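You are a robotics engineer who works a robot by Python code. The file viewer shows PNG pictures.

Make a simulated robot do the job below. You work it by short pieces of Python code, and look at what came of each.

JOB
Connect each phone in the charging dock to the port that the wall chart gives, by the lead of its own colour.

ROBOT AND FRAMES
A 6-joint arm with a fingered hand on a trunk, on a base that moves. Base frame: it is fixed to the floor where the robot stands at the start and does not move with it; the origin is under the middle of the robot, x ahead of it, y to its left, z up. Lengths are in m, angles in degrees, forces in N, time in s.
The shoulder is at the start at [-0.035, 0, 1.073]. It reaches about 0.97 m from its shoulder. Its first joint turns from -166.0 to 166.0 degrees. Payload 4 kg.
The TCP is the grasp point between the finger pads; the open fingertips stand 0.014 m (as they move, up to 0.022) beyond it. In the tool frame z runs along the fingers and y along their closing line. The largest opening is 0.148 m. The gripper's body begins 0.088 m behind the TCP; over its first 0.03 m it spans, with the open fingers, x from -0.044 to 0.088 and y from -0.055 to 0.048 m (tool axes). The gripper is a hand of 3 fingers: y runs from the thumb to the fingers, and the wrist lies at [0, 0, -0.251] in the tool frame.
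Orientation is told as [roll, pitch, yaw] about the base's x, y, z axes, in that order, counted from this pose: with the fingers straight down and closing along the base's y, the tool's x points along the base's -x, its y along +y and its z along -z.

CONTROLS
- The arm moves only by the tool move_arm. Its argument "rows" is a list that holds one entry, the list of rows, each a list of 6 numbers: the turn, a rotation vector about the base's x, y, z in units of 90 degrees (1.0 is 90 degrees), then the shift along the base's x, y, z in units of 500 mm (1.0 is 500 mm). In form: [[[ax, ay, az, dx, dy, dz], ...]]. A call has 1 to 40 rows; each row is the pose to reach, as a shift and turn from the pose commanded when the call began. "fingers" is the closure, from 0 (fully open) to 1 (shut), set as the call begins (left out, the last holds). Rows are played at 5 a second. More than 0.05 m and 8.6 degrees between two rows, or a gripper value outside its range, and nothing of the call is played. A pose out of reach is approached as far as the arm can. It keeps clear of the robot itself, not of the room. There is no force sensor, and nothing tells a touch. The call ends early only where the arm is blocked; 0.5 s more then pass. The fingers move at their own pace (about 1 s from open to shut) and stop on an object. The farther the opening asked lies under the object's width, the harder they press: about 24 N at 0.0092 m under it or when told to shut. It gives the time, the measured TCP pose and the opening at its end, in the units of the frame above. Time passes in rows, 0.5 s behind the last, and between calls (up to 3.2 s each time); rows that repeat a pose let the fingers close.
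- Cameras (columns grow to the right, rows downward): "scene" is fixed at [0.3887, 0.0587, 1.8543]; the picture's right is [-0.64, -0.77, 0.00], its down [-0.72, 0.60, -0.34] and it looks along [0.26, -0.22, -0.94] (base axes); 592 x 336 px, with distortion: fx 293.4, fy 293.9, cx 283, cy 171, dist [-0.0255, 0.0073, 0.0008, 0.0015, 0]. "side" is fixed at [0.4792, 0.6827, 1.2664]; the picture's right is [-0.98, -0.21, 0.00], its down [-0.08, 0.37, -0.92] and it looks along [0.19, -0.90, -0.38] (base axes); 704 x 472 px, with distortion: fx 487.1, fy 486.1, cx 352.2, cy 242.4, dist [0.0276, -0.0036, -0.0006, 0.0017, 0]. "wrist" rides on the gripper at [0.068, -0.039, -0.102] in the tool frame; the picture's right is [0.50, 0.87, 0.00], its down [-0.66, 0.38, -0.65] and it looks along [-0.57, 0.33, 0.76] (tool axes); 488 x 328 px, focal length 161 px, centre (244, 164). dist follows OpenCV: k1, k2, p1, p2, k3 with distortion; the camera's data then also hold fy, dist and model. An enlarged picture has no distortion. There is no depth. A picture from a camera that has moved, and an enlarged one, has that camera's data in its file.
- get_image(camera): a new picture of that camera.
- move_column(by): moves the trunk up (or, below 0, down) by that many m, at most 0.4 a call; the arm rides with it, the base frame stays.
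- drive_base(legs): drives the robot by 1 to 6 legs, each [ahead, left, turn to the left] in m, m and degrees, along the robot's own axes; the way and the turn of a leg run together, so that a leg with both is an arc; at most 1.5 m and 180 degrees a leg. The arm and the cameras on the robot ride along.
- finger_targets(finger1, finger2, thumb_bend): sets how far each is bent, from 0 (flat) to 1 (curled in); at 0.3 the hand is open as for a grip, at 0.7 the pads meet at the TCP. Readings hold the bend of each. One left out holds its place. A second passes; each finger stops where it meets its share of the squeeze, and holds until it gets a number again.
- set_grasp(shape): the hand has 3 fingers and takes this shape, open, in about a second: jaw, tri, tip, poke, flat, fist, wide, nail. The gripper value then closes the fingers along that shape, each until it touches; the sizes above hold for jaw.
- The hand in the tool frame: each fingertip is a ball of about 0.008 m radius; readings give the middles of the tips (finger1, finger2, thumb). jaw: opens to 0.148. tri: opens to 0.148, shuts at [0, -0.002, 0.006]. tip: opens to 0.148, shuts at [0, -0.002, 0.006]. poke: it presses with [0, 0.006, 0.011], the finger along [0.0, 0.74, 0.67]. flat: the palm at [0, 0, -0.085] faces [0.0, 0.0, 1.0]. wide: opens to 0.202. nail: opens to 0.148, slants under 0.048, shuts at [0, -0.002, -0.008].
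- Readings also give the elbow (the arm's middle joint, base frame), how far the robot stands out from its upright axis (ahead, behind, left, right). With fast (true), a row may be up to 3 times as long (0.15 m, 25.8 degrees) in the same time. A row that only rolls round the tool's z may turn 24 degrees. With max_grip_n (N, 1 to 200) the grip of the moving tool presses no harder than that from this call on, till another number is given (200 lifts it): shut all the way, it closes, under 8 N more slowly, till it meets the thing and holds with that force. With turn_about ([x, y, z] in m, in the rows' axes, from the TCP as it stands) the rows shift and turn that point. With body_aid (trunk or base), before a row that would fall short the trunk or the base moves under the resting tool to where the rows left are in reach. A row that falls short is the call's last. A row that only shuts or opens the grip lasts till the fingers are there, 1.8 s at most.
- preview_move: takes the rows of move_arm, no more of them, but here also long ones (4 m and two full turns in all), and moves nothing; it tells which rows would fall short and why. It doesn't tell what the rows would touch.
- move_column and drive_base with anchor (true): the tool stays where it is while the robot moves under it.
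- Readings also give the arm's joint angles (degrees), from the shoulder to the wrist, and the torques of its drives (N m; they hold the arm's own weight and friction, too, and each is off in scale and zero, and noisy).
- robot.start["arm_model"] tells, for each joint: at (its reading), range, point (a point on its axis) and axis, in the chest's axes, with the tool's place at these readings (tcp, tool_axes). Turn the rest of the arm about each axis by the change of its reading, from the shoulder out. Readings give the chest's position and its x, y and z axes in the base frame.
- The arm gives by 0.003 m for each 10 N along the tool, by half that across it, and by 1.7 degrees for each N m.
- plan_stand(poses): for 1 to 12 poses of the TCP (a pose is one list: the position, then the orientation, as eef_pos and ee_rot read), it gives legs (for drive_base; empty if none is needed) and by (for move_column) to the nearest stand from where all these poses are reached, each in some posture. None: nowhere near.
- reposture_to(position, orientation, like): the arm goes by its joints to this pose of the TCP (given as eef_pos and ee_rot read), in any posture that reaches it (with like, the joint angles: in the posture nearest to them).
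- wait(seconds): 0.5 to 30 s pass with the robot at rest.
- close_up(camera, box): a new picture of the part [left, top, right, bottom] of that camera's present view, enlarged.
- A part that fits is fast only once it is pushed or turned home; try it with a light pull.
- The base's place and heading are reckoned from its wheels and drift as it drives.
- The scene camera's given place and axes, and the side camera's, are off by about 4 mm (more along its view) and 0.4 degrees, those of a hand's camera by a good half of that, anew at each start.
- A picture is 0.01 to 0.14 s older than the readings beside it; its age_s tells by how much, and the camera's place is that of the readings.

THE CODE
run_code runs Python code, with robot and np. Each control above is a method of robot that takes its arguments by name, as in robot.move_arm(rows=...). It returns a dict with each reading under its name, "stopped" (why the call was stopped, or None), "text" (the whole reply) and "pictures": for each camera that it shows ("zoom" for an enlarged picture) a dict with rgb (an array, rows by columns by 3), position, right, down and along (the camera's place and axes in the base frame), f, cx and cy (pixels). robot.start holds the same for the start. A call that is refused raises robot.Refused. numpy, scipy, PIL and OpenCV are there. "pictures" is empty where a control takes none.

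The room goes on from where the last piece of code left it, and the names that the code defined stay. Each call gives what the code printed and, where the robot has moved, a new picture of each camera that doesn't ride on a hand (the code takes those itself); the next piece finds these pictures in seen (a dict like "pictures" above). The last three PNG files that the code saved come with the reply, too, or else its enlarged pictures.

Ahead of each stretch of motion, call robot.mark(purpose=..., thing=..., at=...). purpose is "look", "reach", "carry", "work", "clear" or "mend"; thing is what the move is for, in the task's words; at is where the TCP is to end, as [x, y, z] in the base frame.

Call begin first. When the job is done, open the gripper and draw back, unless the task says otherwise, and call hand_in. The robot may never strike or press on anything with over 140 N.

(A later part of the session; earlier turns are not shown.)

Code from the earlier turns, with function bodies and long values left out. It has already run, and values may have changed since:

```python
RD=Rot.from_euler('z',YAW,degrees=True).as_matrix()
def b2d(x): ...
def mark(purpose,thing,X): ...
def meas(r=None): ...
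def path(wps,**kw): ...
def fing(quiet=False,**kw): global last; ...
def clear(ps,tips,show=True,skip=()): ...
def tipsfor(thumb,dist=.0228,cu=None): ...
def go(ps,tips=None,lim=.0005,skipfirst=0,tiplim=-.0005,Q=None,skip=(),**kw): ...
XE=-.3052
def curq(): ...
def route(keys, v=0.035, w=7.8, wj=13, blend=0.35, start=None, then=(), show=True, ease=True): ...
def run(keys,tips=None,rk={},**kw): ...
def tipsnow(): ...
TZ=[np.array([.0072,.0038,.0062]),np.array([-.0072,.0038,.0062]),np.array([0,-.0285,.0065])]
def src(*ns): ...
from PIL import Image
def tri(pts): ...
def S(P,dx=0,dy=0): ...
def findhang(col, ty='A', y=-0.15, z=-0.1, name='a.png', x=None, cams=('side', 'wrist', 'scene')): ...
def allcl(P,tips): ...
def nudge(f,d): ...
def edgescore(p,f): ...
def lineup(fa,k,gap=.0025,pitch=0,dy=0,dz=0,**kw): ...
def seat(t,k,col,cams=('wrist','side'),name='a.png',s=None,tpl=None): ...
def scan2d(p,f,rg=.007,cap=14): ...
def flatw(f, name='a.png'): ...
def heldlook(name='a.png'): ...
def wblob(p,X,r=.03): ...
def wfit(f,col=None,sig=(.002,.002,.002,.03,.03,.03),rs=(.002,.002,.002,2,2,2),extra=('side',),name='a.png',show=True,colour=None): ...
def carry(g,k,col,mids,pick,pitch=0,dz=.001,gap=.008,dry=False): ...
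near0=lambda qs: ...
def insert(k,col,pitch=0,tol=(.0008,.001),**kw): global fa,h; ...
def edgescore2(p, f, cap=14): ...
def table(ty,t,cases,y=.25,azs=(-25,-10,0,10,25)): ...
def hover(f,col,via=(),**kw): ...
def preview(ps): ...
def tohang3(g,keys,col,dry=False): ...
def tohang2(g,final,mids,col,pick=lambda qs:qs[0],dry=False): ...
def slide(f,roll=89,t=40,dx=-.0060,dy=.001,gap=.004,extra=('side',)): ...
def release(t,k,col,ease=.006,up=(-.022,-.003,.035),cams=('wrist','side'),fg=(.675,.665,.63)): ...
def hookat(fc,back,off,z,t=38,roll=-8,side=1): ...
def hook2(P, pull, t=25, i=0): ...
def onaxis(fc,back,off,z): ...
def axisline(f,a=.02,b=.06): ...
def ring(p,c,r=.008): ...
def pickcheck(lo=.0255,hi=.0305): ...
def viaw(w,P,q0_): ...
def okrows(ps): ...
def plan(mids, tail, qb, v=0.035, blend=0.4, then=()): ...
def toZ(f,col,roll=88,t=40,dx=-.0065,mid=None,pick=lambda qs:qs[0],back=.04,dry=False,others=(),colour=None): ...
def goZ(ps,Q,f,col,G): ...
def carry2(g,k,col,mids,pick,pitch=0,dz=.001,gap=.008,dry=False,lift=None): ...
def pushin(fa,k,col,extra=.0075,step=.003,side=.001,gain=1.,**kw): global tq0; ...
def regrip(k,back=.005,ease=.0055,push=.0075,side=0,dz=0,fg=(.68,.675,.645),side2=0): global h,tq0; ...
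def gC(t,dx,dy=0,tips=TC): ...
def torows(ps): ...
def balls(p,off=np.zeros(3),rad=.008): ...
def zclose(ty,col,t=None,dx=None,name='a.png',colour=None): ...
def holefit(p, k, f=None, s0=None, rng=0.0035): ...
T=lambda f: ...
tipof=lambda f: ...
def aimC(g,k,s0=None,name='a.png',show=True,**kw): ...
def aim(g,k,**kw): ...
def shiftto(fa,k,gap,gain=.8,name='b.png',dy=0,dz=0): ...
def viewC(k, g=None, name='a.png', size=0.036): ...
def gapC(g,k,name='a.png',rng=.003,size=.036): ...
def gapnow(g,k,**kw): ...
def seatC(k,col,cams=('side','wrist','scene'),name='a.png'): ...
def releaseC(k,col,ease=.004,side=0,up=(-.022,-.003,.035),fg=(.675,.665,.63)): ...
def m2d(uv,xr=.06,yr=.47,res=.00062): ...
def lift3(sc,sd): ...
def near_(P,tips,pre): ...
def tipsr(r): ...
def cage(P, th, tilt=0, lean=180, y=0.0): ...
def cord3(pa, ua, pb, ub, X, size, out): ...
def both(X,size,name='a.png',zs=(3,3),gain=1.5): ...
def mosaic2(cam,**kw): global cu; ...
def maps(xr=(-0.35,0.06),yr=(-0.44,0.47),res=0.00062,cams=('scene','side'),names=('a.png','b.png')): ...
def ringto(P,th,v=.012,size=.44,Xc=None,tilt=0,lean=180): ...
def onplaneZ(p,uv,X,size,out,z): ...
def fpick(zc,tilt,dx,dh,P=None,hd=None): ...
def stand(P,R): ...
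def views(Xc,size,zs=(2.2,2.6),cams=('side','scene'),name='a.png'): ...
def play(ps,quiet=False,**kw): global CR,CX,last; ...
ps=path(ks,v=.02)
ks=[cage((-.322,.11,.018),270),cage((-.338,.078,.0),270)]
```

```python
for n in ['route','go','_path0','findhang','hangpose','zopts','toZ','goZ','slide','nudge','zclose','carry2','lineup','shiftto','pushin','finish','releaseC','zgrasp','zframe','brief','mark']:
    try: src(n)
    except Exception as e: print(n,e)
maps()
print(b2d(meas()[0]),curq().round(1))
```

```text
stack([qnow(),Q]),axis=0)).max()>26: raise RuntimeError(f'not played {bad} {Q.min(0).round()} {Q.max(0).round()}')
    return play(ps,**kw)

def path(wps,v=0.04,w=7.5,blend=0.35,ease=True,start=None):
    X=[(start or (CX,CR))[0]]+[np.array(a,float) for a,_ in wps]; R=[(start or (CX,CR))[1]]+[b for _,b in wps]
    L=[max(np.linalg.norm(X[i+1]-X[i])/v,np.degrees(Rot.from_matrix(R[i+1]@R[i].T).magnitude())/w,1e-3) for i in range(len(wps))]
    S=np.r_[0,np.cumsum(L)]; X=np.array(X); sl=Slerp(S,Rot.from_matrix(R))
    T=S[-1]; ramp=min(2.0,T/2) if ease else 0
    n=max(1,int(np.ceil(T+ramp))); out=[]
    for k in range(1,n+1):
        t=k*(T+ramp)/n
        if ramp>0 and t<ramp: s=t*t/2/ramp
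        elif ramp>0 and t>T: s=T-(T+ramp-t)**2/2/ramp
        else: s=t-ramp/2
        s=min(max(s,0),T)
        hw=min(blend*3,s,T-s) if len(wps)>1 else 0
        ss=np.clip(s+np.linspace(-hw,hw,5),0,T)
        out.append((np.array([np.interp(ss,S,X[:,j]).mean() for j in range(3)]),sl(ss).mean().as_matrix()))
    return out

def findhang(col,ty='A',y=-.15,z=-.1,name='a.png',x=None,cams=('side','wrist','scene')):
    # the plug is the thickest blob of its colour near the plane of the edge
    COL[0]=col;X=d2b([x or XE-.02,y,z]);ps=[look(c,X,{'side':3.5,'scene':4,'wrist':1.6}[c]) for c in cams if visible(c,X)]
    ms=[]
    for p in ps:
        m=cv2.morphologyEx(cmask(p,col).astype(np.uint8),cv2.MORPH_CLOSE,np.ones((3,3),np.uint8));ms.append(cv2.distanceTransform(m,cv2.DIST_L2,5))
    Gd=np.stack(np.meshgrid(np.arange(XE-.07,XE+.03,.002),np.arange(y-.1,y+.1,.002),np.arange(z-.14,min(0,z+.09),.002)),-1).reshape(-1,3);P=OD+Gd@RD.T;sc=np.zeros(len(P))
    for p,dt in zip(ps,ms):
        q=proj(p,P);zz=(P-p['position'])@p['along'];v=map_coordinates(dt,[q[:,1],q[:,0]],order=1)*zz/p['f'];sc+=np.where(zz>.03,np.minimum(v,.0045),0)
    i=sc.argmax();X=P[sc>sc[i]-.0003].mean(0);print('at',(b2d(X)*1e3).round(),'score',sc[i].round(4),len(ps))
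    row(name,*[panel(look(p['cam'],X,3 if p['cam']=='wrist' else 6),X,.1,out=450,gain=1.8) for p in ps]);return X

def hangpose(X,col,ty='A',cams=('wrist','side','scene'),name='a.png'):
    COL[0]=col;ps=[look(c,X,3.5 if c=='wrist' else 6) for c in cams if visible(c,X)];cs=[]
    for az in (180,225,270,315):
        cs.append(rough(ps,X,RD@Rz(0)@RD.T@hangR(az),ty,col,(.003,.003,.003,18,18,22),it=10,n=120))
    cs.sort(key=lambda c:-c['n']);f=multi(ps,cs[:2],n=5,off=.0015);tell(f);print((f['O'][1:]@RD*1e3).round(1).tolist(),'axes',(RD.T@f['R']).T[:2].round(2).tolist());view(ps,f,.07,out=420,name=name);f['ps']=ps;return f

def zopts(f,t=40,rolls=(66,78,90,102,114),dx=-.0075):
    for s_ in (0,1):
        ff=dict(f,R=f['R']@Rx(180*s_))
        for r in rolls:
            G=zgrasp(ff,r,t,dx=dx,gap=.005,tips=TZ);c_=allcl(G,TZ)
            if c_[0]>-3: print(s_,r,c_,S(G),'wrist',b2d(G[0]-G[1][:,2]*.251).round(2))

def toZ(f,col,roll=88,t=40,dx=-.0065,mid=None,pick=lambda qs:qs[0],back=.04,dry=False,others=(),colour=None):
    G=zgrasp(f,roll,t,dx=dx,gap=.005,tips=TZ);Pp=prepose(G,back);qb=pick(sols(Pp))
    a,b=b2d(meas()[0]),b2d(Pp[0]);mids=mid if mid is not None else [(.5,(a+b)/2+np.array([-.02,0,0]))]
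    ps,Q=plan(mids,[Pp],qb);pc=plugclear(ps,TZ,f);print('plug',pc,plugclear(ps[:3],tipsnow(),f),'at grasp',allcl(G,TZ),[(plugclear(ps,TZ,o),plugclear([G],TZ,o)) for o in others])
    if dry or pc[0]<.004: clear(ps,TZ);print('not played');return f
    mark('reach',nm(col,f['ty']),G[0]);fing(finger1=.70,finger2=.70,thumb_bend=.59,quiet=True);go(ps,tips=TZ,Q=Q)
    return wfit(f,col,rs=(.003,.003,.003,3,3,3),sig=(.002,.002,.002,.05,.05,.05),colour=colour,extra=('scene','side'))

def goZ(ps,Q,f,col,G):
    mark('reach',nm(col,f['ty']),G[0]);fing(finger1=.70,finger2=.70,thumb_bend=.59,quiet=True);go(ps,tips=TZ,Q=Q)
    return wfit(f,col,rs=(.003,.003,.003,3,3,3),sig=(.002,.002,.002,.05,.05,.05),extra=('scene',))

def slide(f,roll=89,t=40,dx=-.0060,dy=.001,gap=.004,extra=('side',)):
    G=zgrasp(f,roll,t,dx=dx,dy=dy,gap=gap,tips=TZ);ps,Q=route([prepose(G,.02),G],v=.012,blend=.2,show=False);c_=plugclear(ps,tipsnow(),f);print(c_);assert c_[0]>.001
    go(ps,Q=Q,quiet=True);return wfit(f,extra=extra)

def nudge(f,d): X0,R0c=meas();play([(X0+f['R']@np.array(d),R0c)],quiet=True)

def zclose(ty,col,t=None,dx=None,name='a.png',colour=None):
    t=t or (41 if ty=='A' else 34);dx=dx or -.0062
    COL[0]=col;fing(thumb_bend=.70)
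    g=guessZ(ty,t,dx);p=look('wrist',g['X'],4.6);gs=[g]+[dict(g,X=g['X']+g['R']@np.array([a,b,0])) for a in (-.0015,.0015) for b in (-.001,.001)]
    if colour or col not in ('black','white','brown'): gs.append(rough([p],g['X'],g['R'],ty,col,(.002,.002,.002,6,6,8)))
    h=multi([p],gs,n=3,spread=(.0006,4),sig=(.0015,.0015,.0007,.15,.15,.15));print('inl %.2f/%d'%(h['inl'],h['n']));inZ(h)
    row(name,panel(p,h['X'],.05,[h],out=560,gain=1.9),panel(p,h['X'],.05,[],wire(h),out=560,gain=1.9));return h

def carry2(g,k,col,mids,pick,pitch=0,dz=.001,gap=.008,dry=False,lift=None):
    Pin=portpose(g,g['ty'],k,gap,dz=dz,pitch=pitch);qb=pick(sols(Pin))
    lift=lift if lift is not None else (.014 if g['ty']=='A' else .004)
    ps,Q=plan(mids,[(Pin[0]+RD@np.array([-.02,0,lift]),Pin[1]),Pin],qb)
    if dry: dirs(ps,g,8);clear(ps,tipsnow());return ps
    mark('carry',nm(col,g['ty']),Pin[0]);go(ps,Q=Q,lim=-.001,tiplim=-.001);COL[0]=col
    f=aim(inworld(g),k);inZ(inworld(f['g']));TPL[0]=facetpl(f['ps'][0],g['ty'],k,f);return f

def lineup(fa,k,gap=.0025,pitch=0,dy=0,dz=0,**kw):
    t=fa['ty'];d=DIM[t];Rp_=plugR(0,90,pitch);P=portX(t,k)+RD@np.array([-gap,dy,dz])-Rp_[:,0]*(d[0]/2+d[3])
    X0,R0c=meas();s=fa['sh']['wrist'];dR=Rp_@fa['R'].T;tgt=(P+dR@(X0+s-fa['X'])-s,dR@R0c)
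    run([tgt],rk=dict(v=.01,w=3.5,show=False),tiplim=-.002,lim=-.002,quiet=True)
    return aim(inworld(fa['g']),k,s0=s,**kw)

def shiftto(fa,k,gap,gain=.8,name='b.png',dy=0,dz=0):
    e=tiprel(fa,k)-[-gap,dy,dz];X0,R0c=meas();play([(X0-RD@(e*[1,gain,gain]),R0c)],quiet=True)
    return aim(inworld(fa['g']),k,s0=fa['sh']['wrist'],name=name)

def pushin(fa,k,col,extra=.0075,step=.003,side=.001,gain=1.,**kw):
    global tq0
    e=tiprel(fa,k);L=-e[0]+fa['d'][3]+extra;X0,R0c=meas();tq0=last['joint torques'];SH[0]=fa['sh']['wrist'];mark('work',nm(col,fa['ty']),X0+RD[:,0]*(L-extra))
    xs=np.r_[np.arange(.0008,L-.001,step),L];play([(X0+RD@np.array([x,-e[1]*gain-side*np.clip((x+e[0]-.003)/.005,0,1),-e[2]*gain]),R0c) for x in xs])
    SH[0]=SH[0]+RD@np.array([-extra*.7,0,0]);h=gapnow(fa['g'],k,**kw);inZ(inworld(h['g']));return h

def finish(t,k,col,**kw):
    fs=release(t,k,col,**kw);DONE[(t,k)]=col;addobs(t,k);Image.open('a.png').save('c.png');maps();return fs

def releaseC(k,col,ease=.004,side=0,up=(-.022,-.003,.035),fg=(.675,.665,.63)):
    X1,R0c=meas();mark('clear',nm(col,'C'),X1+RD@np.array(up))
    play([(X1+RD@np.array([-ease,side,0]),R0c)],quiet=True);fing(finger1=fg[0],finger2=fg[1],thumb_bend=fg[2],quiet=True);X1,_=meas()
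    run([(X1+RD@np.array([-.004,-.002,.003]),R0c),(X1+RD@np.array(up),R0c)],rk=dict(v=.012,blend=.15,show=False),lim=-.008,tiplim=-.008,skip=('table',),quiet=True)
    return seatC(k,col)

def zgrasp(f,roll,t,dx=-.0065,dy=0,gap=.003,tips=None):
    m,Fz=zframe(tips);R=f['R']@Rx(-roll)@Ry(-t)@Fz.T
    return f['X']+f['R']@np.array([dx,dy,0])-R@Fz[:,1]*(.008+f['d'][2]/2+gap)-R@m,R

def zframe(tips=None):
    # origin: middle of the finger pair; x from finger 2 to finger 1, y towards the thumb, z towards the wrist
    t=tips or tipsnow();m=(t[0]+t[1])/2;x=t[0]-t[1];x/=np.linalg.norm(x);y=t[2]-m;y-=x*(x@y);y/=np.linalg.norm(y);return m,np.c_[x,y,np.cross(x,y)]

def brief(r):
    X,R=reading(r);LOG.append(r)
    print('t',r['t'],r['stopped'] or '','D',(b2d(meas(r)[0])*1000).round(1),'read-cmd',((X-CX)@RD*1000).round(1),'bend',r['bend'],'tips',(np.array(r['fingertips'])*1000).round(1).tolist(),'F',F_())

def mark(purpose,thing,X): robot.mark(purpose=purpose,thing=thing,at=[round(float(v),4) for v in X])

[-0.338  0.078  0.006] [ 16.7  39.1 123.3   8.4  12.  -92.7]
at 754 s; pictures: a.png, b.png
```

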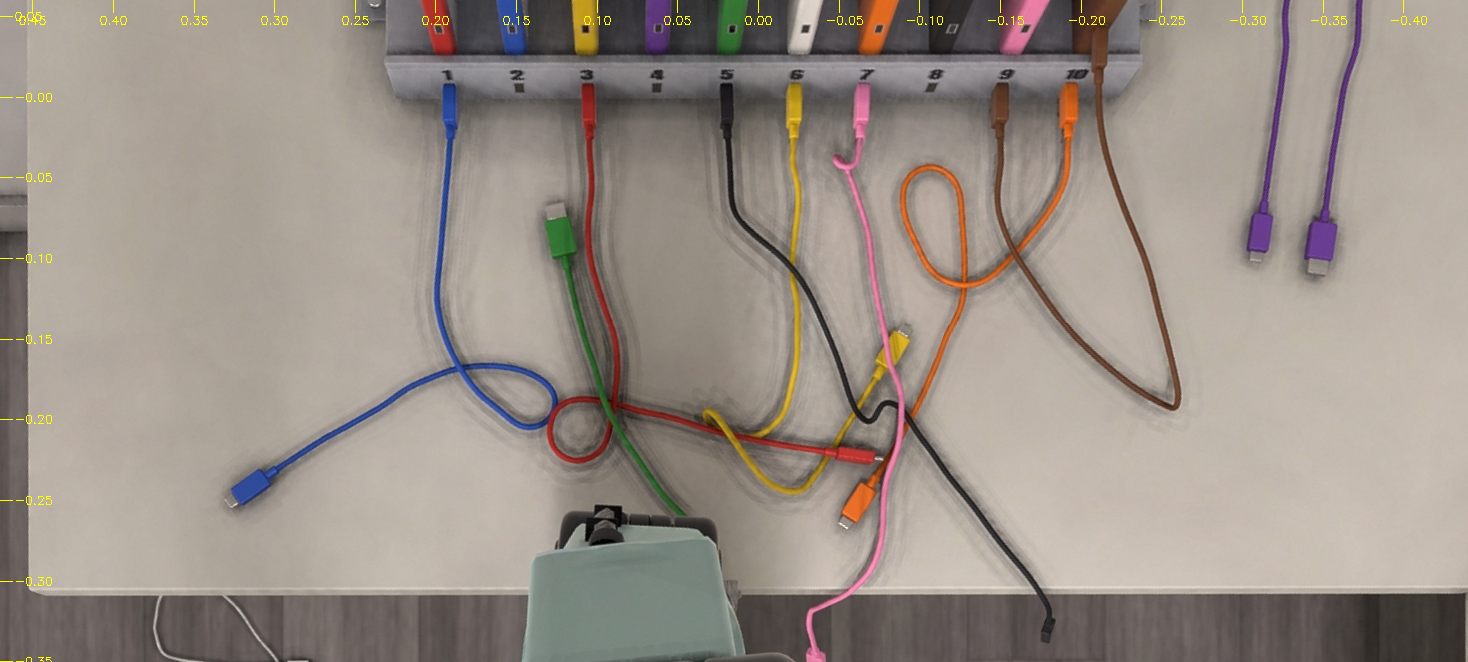

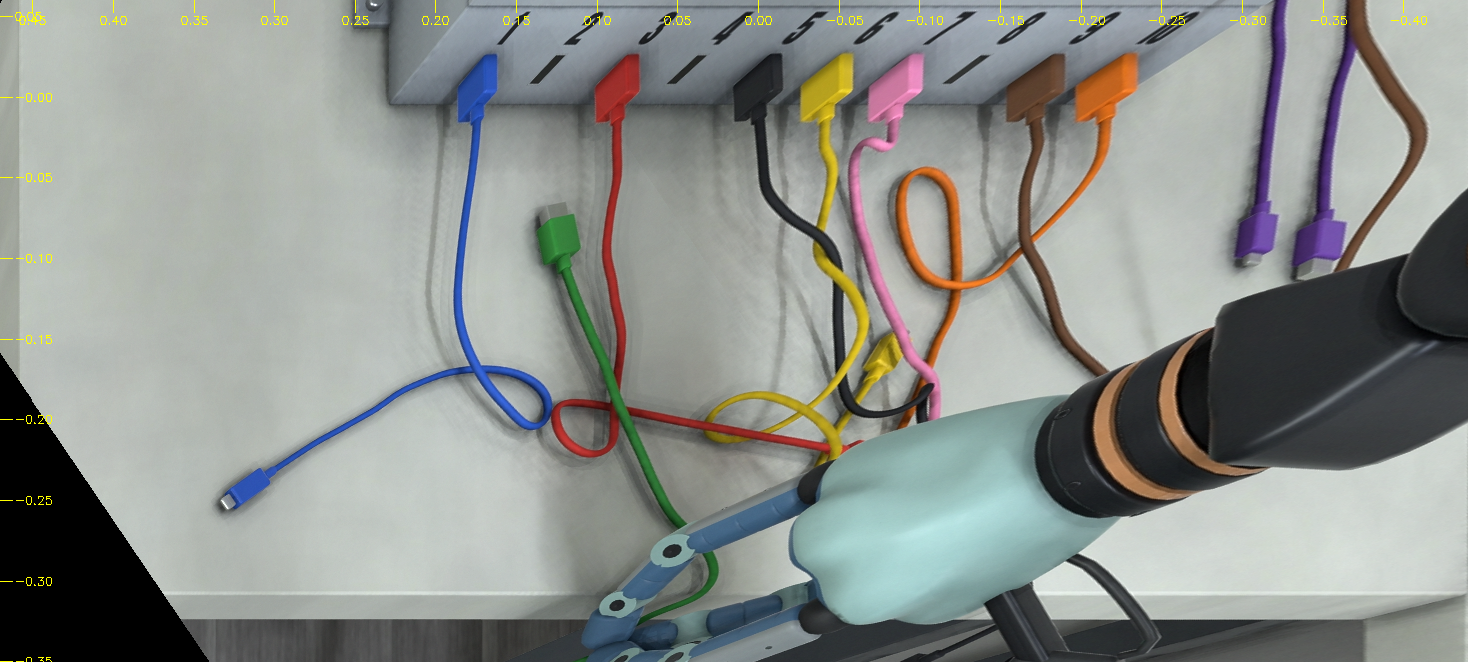

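```python
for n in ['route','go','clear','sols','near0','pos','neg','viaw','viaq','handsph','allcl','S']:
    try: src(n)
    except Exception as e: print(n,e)
r=robot.get_image(camera='side');Image.fromarray(r['pictures']['side']['rgb']).resize((1408,944),Image.LANCZOS).save('a.png')
r=robot.get_image(camera='wrist');Image.fromarray(r['pictures']['wrist']['rgb']).resize((1220,820),Image.LANCZOS).save('b.png')
r=robot.get_image(camera='scene');Image.fromarray(r['pictures']['scene']['rgb']).resize((1480,840),Image.LANCZOS).save('c.png')
```

```text
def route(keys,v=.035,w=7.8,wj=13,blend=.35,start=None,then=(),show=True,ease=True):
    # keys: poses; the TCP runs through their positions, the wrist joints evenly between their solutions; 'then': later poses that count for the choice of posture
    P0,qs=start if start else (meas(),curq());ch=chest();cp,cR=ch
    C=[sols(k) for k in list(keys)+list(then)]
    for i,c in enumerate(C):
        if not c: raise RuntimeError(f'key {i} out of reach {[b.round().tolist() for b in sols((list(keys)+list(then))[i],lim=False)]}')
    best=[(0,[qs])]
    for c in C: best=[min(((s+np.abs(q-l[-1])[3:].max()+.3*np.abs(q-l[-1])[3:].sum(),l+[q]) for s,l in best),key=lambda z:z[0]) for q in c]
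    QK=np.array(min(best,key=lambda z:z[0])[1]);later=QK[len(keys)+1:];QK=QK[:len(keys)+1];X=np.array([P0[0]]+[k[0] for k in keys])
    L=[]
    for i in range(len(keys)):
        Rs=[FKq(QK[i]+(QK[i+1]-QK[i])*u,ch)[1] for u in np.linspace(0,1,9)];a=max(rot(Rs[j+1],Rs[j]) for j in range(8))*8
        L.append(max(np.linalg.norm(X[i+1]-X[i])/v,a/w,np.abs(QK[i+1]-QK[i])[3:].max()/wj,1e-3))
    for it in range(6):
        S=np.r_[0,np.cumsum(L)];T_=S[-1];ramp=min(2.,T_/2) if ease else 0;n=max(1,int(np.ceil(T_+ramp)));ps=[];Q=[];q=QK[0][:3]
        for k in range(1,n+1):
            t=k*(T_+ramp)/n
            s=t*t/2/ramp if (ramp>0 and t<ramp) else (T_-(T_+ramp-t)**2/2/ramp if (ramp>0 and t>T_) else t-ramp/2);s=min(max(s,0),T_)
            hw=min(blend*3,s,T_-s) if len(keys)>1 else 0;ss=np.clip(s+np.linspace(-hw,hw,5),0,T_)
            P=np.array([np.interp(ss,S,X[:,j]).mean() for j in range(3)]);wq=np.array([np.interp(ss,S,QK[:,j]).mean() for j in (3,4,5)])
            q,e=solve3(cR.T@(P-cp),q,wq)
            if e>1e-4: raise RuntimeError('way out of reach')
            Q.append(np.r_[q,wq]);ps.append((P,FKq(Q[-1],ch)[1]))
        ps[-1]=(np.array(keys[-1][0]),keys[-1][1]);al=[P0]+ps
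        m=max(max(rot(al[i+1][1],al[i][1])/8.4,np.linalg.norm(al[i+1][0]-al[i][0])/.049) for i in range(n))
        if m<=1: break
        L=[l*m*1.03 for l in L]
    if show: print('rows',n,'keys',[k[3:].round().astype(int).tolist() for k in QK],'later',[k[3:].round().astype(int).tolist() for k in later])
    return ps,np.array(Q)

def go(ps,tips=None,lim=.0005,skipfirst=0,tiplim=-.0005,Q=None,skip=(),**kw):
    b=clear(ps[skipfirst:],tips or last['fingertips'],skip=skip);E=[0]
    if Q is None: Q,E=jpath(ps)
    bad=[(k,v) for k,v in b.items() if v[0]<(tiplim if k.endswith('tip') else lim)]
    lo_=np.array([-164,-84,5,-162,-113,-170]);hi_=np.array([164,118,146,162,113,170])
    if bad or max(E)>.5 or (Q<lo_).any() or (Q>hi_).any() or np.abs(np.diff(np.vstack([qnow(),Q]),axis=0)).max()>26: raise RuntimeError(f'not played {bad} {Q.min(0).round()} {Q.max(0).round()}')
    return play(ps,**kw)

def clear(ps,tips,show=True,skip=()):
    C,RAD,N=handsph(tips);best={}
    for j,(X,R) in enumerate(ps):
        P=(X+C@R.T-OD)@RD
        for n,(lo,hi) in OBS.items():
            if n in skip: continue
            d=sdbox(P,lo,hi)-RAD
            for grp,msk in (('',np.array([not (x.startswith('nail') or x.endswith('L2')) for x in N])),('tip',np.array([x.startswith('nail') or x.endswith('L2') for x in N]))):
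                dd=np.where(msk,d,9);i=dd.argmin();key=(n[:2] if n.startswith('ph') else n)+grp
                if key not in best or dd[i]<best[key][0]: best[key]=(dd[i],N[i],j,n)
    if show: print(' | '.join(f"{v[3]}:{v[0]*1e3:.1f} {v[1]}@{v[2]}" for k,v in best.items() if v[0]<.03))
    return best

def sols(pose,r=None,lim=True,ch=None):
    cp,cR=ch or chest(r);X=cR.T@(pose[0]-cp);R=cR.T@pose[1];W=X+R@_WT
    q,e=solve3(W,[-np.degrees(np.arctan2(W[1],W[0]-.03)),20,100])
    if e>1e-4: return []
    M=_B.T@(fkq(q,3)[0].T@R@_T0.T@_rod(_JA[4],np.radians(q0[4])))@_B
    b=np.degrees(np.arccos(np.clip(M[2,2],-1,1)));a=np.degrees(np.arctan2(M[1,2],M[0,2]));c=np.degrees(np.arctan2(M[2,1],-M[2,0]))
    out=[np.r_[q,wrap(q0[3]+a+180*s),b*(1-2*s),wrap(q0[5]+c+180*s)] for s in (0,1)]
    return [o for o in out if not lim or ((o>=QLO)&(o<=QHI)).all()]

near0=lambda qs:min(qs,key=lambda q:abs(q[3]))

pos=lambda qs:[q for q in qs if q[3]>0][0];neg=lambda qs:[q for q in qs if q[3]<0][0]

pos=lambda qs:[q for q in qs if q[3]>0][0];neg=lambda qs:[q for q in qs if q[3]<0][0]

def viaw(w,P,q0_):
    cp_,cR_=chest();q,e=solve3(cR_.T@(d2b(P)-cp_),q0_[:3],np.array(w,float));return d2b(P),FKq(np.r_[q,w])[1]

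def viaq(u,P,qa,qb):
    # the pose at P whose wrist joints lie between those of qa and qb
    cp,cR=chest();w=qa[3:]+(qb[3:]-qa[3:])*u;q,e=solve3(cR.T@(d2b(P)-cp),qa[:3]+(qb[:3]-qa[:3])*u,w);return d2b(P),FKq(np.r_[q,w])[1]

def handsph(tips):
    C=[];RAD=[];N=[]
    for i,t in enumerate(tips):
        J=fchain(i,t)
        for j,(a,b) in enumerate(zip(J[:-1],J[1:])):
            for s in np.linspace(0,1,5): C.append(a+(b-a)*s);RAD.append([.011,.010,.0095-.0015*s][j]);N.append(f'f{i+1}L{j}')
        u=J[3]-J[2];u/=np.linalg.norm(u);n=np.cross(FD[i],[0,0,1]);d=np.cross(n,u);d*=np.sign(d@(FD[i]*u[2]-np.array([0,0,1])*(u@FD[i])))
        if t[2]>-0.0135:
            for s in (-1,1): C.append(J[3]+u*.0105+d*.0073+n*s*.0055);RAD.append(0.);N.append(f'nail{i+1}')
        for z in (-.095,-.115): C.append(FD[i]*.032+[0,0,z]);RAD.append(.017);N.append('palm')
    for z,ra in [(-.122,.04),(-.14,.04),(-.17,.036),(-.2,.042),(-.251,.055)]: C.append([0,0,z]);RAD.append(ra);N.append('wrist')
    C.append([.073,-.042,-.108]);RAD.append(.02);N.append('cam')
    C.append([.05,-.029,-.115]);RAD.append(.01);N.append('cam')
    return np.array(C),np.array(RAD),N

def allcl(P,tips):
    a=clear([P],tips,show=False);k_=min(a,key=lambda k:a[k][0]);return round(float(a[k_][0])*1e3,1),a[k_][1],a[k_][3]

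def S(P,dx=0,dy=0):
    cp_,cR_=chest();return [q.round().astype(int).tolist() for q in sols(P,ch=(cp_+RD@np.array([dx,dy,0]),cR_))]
at 754 s; pictures: a.png, b.png, c.png
```

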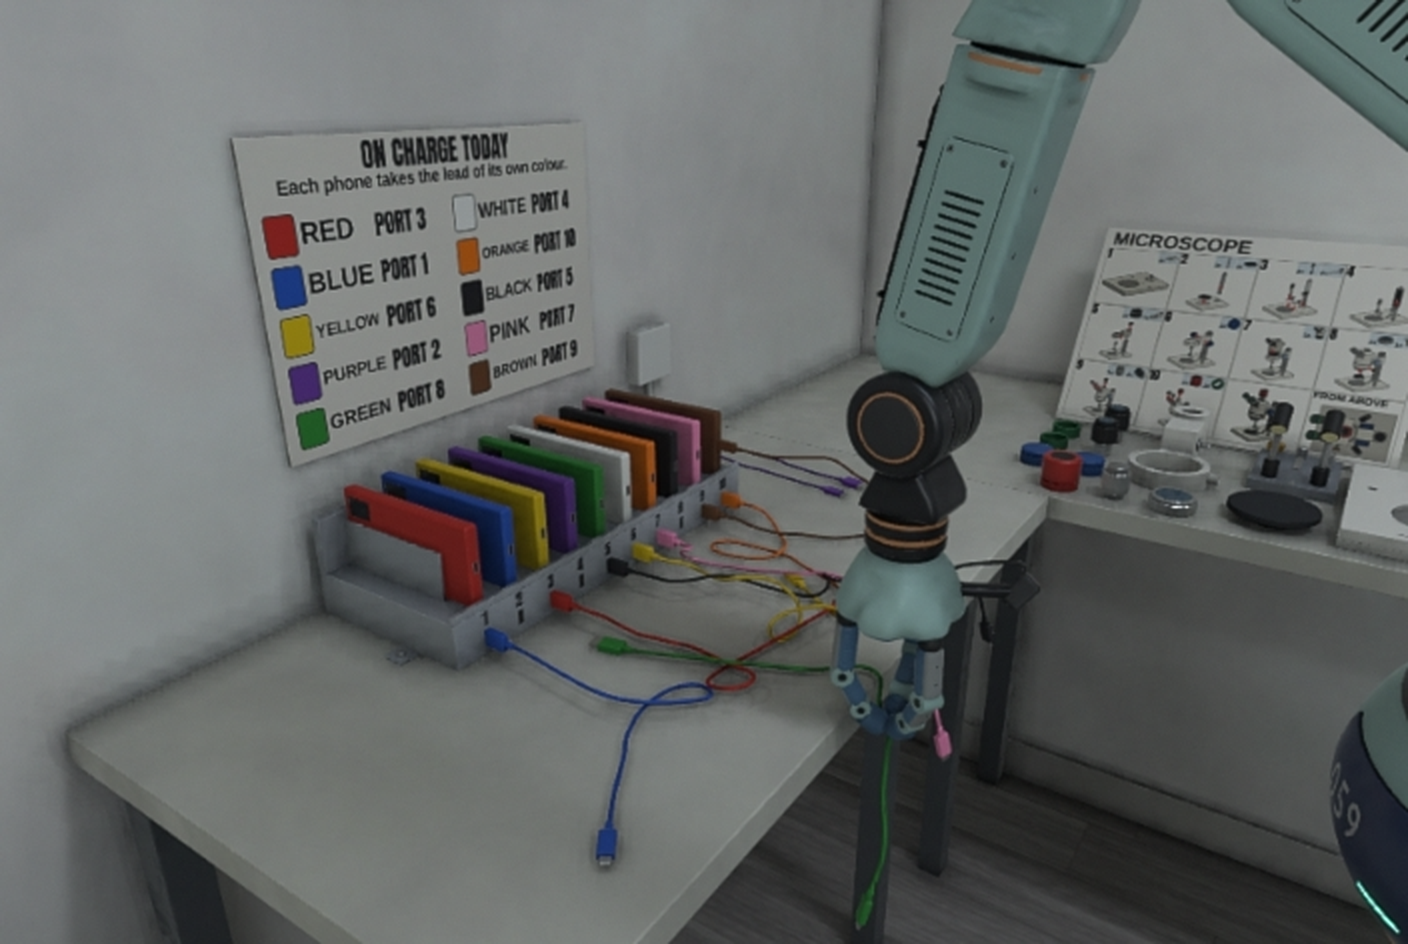

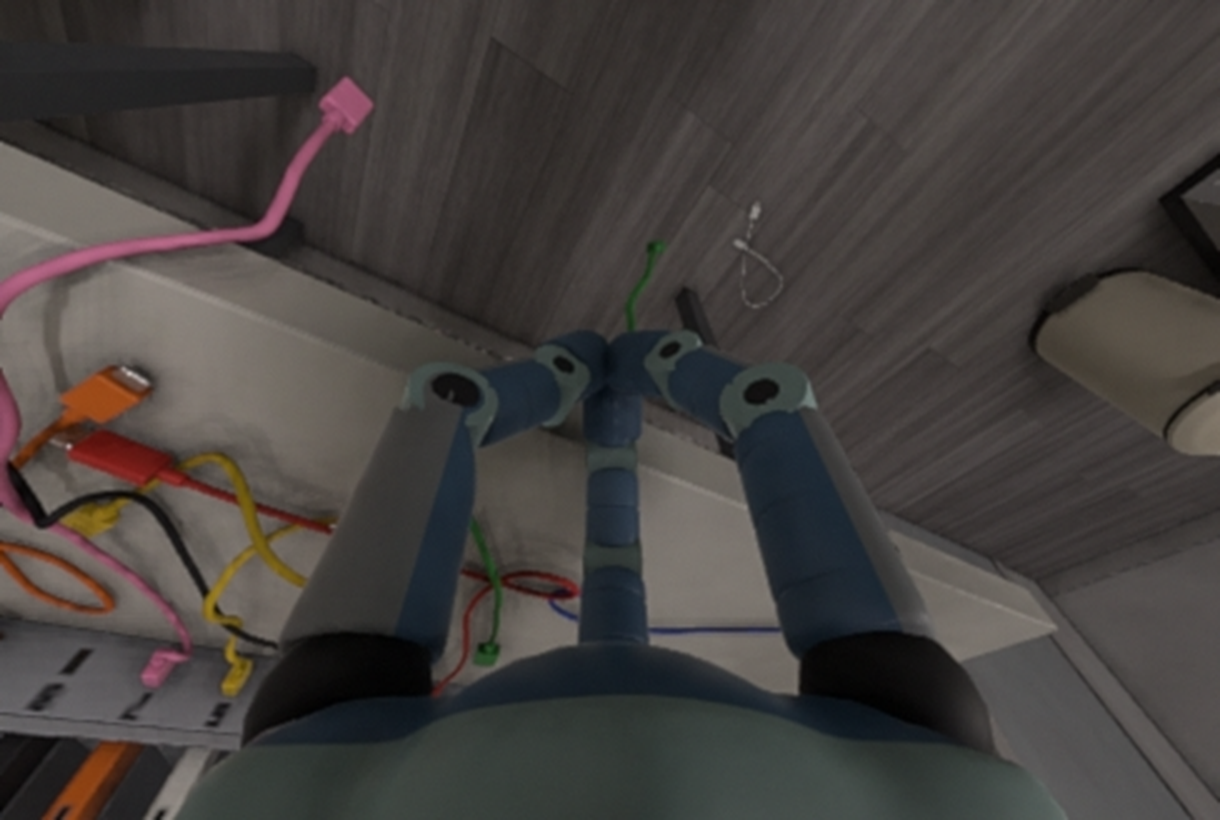

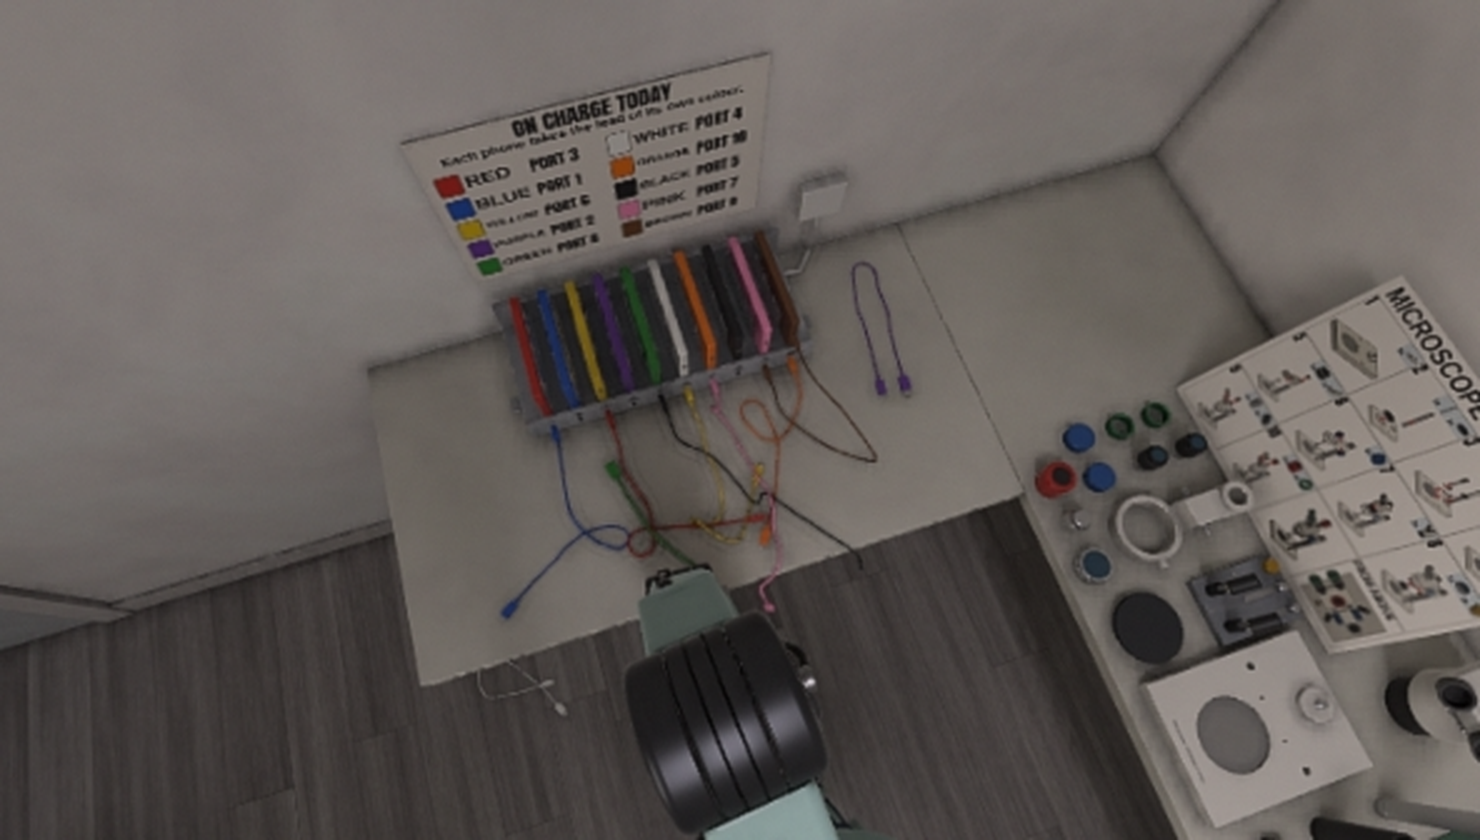

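```python
qa=curq()
for q5 in (-8,-15,-22):
  for P in ([-.342,.042,-.04],[-.335,.04,-.048]):
    k1=viaw([qa[3],(qa[4]+q5)/2,qa[5]],[-.352,.058,-.012],qa);k2=viaw([qa[3],q5,qa[5]],P,qa)
    try:
        ps,Q=route([k1,k2],v=.015,w=5,show=False);print(q5,P,len(ps),okrows(ps),Q[-1].round(),(RD.T@k2[1][:,2]).round(2));clear(ps,tipsnow());clear(ps[-1:],tipsfor(.63,.63,.61) if 0 else tipsnow())
    except Exception as e: print(q5,P,e)
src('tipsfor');print(TZ,tipsnow())
views([-.32,.05,-.03],.2)
```

```text
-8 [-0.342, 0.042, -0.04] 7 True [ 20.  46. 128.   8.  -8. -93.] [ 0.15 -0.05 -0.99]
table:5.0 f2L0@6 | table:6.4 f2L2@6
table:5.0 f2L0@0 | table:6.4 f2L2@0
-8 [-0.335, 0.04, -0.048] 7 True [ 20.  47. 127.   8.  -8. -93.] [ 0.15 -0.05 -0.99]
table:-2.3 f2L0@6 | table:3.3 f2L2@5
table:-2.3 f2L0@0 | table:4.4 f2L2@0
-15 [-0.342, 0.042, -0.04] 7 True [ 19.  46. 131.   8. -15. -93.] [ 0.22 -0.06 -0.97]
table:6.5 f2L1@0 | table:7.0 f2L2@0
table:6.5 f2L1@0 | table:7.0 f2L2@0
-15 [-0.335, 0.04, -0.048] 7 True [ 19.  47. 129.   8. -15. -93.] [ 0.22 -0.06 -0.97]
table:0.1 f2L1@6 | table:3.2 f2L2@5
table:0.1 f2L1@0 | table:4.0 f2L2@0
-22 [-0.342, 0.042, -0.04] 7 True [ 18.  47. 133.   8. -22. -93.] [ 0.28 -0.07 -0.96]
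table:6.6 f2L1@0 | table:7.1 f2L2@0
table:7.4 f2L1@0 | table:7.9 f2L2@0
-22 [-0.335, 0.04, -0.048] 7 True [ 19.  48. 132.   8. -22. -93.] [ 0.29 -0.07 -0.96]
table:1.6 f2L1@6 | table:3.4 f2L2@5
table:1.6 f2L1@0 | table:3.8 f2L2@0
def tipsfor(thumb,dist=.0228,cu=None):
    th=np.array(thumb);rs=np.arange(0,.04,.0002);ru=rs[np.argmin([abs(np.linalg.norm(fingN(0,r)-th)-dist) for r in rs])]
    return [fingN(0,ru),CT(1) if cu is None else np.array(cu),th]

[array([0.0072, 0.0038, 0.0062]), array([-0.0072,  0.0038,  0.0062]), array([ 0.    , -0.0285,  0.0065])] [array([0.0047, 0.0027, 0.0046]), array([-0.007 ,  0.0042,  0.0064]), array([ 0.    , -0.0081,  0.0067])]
at 754 s; pictures: scene, side, a.png
```

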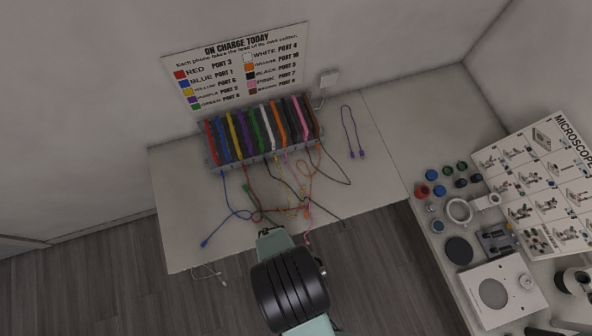

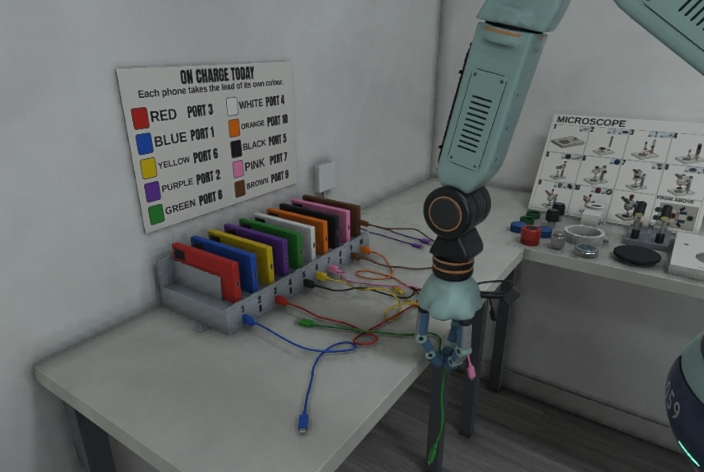

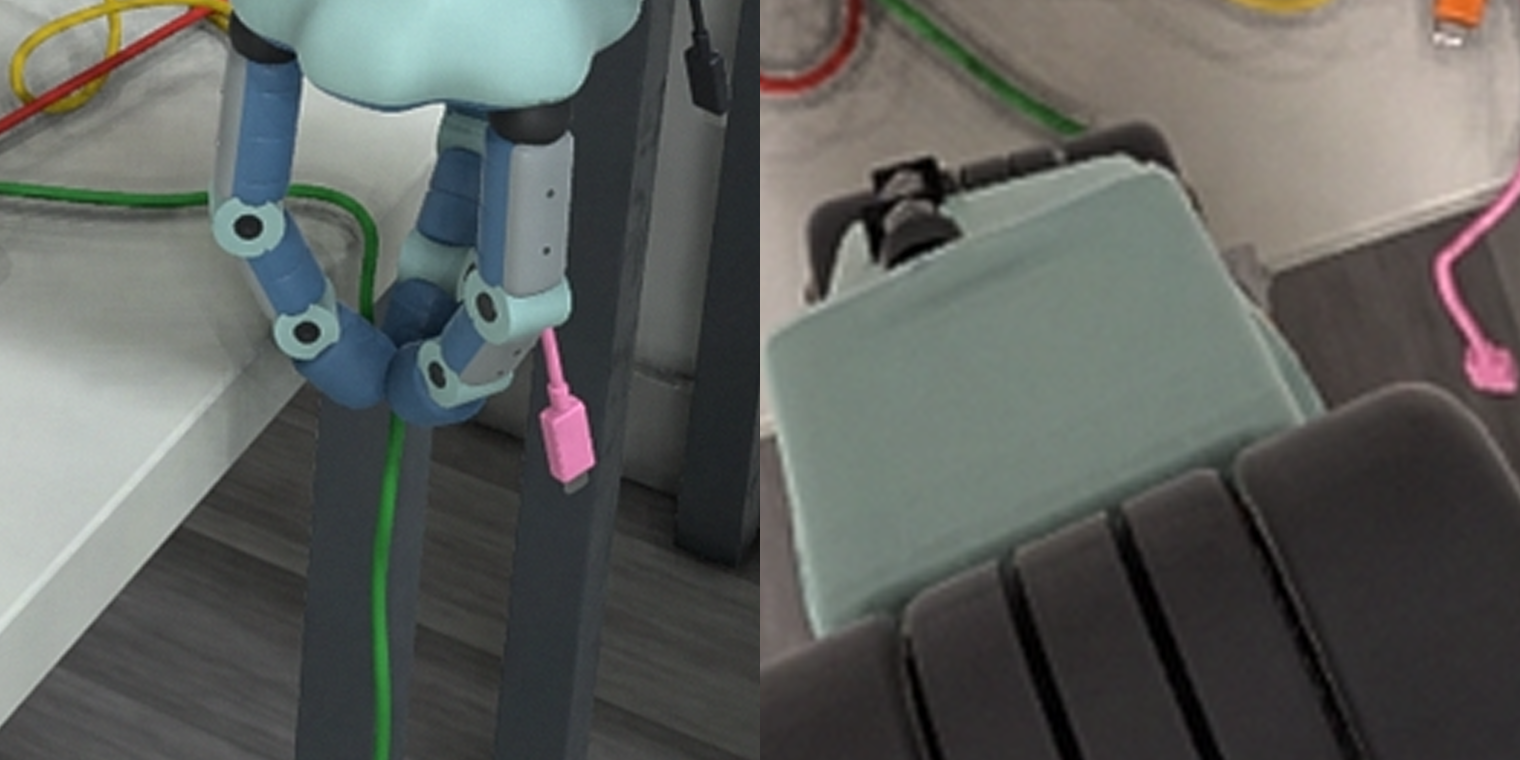

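```python
qa=curq();q5=-22
k1=viaw([qa[3],(qa[4]+q5)/2,qa[5]],[-.348,.064,-.014],qa);k2=viaw([qa[3],q5,qa[5]],[-.342,.05,-.036],qa)
ps,Q=route([k1,k2],v=.012,w=4,show=False);assert okrows(ps)
mark('carry','green lead',k2[0]);go(ps,Q=Q)
views([-.30,.06,-.06],.42,zs=(1.6,2.))
```

```text
table:6.2 f2L1@0 | table:6.7 f2L2@0
t 755.3  D [-342.   50.  -36.] read-cmd [-1.1  1.2 -1. ] bend [0.71, 0.7, 0.7] tips [[6.5, 3.2, 5.2], [-7.0, 4.2, 6.4], [0.0, -8.1, 6.7]] F [ 1.9  1.2 -1.9]
at 756 s; pictures: scene, side, a.png
```

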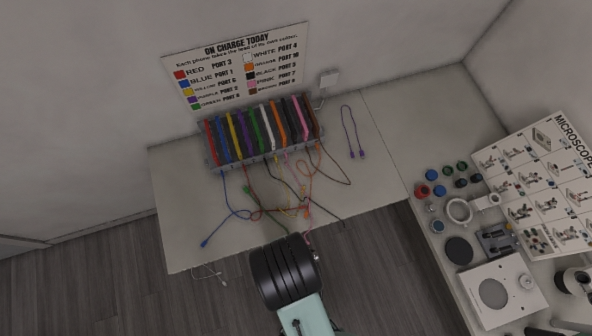

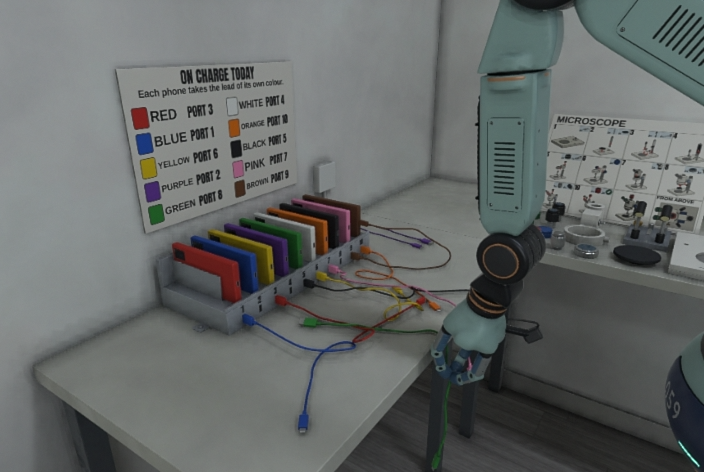

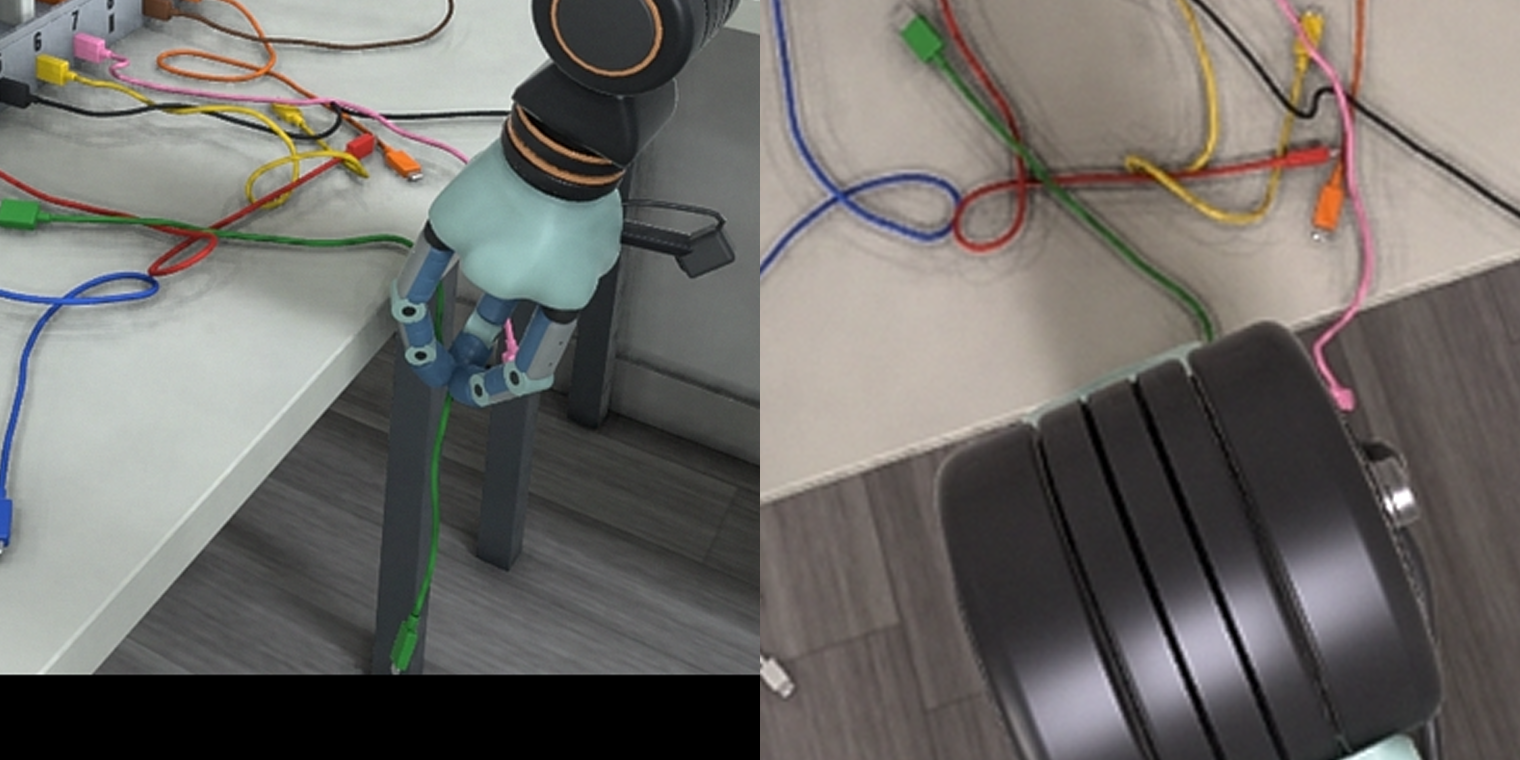

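```python
mark('clear','green lead',meas()[0]);fing(finger1=.70,finger2=.70,thumb_bend=.59)
views([-.30,.06,-.06],.42,zs=(1.6,2.))
```

```text
t 756.6  D [-342.   50.  -36.] read-cmd [-1.4  1.3 -1. ] bend [0.7, 0.7, 0.59] tips [[5.4, 2.9, 6.2], [-7.0, 4.2, 6.4], [-0.4, -28.5, 5.7]] F [ 1.7  0.9 -1.8]
at 757 s; pictures: scene, side, a.png
```

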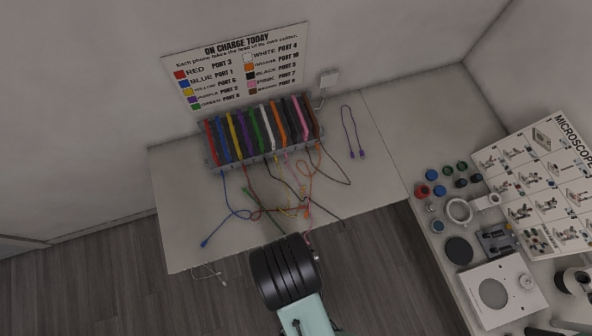

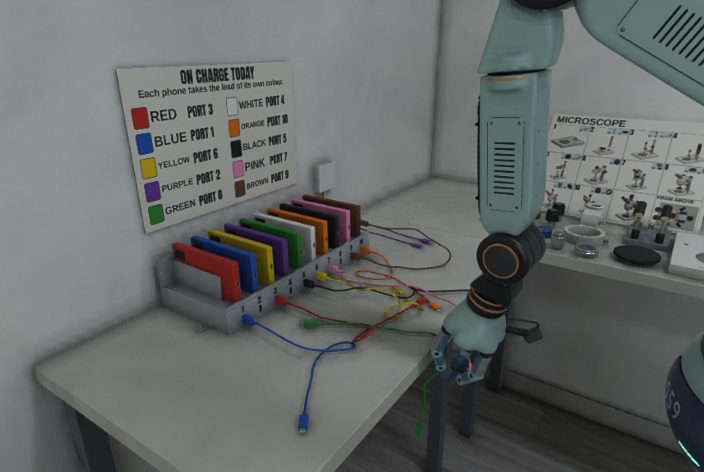

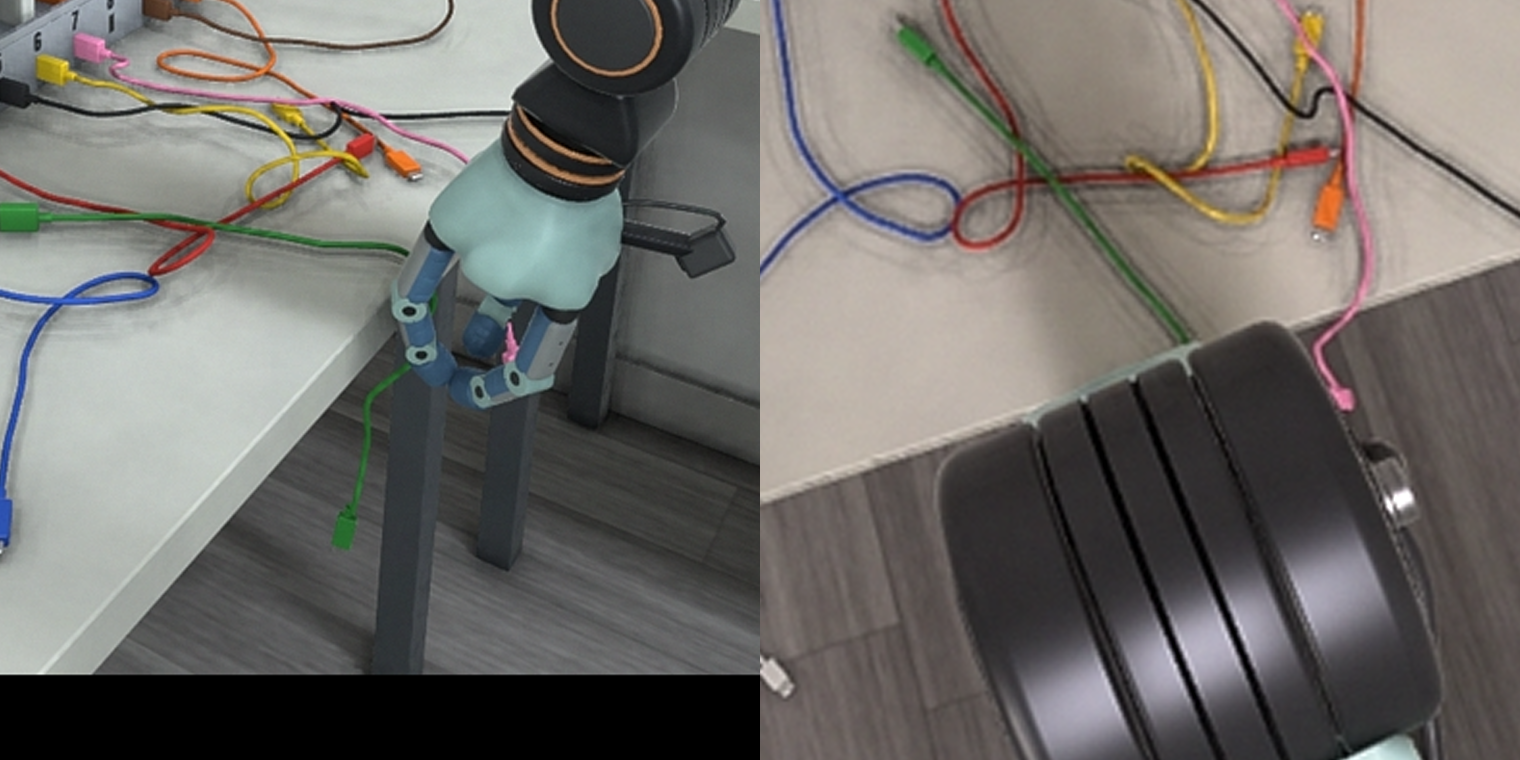

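```python
Xh=findhang('green','C',.02,-.2,x=XE-.0,cams=('side','wrist'))
views([-.30,.06,-.06],.42,zs=(1.6,2.),name='b.png')
```

```text
at [-289.   34. -227.] score 0.009 2
at 759 s; pictures: a.png, b.png
```

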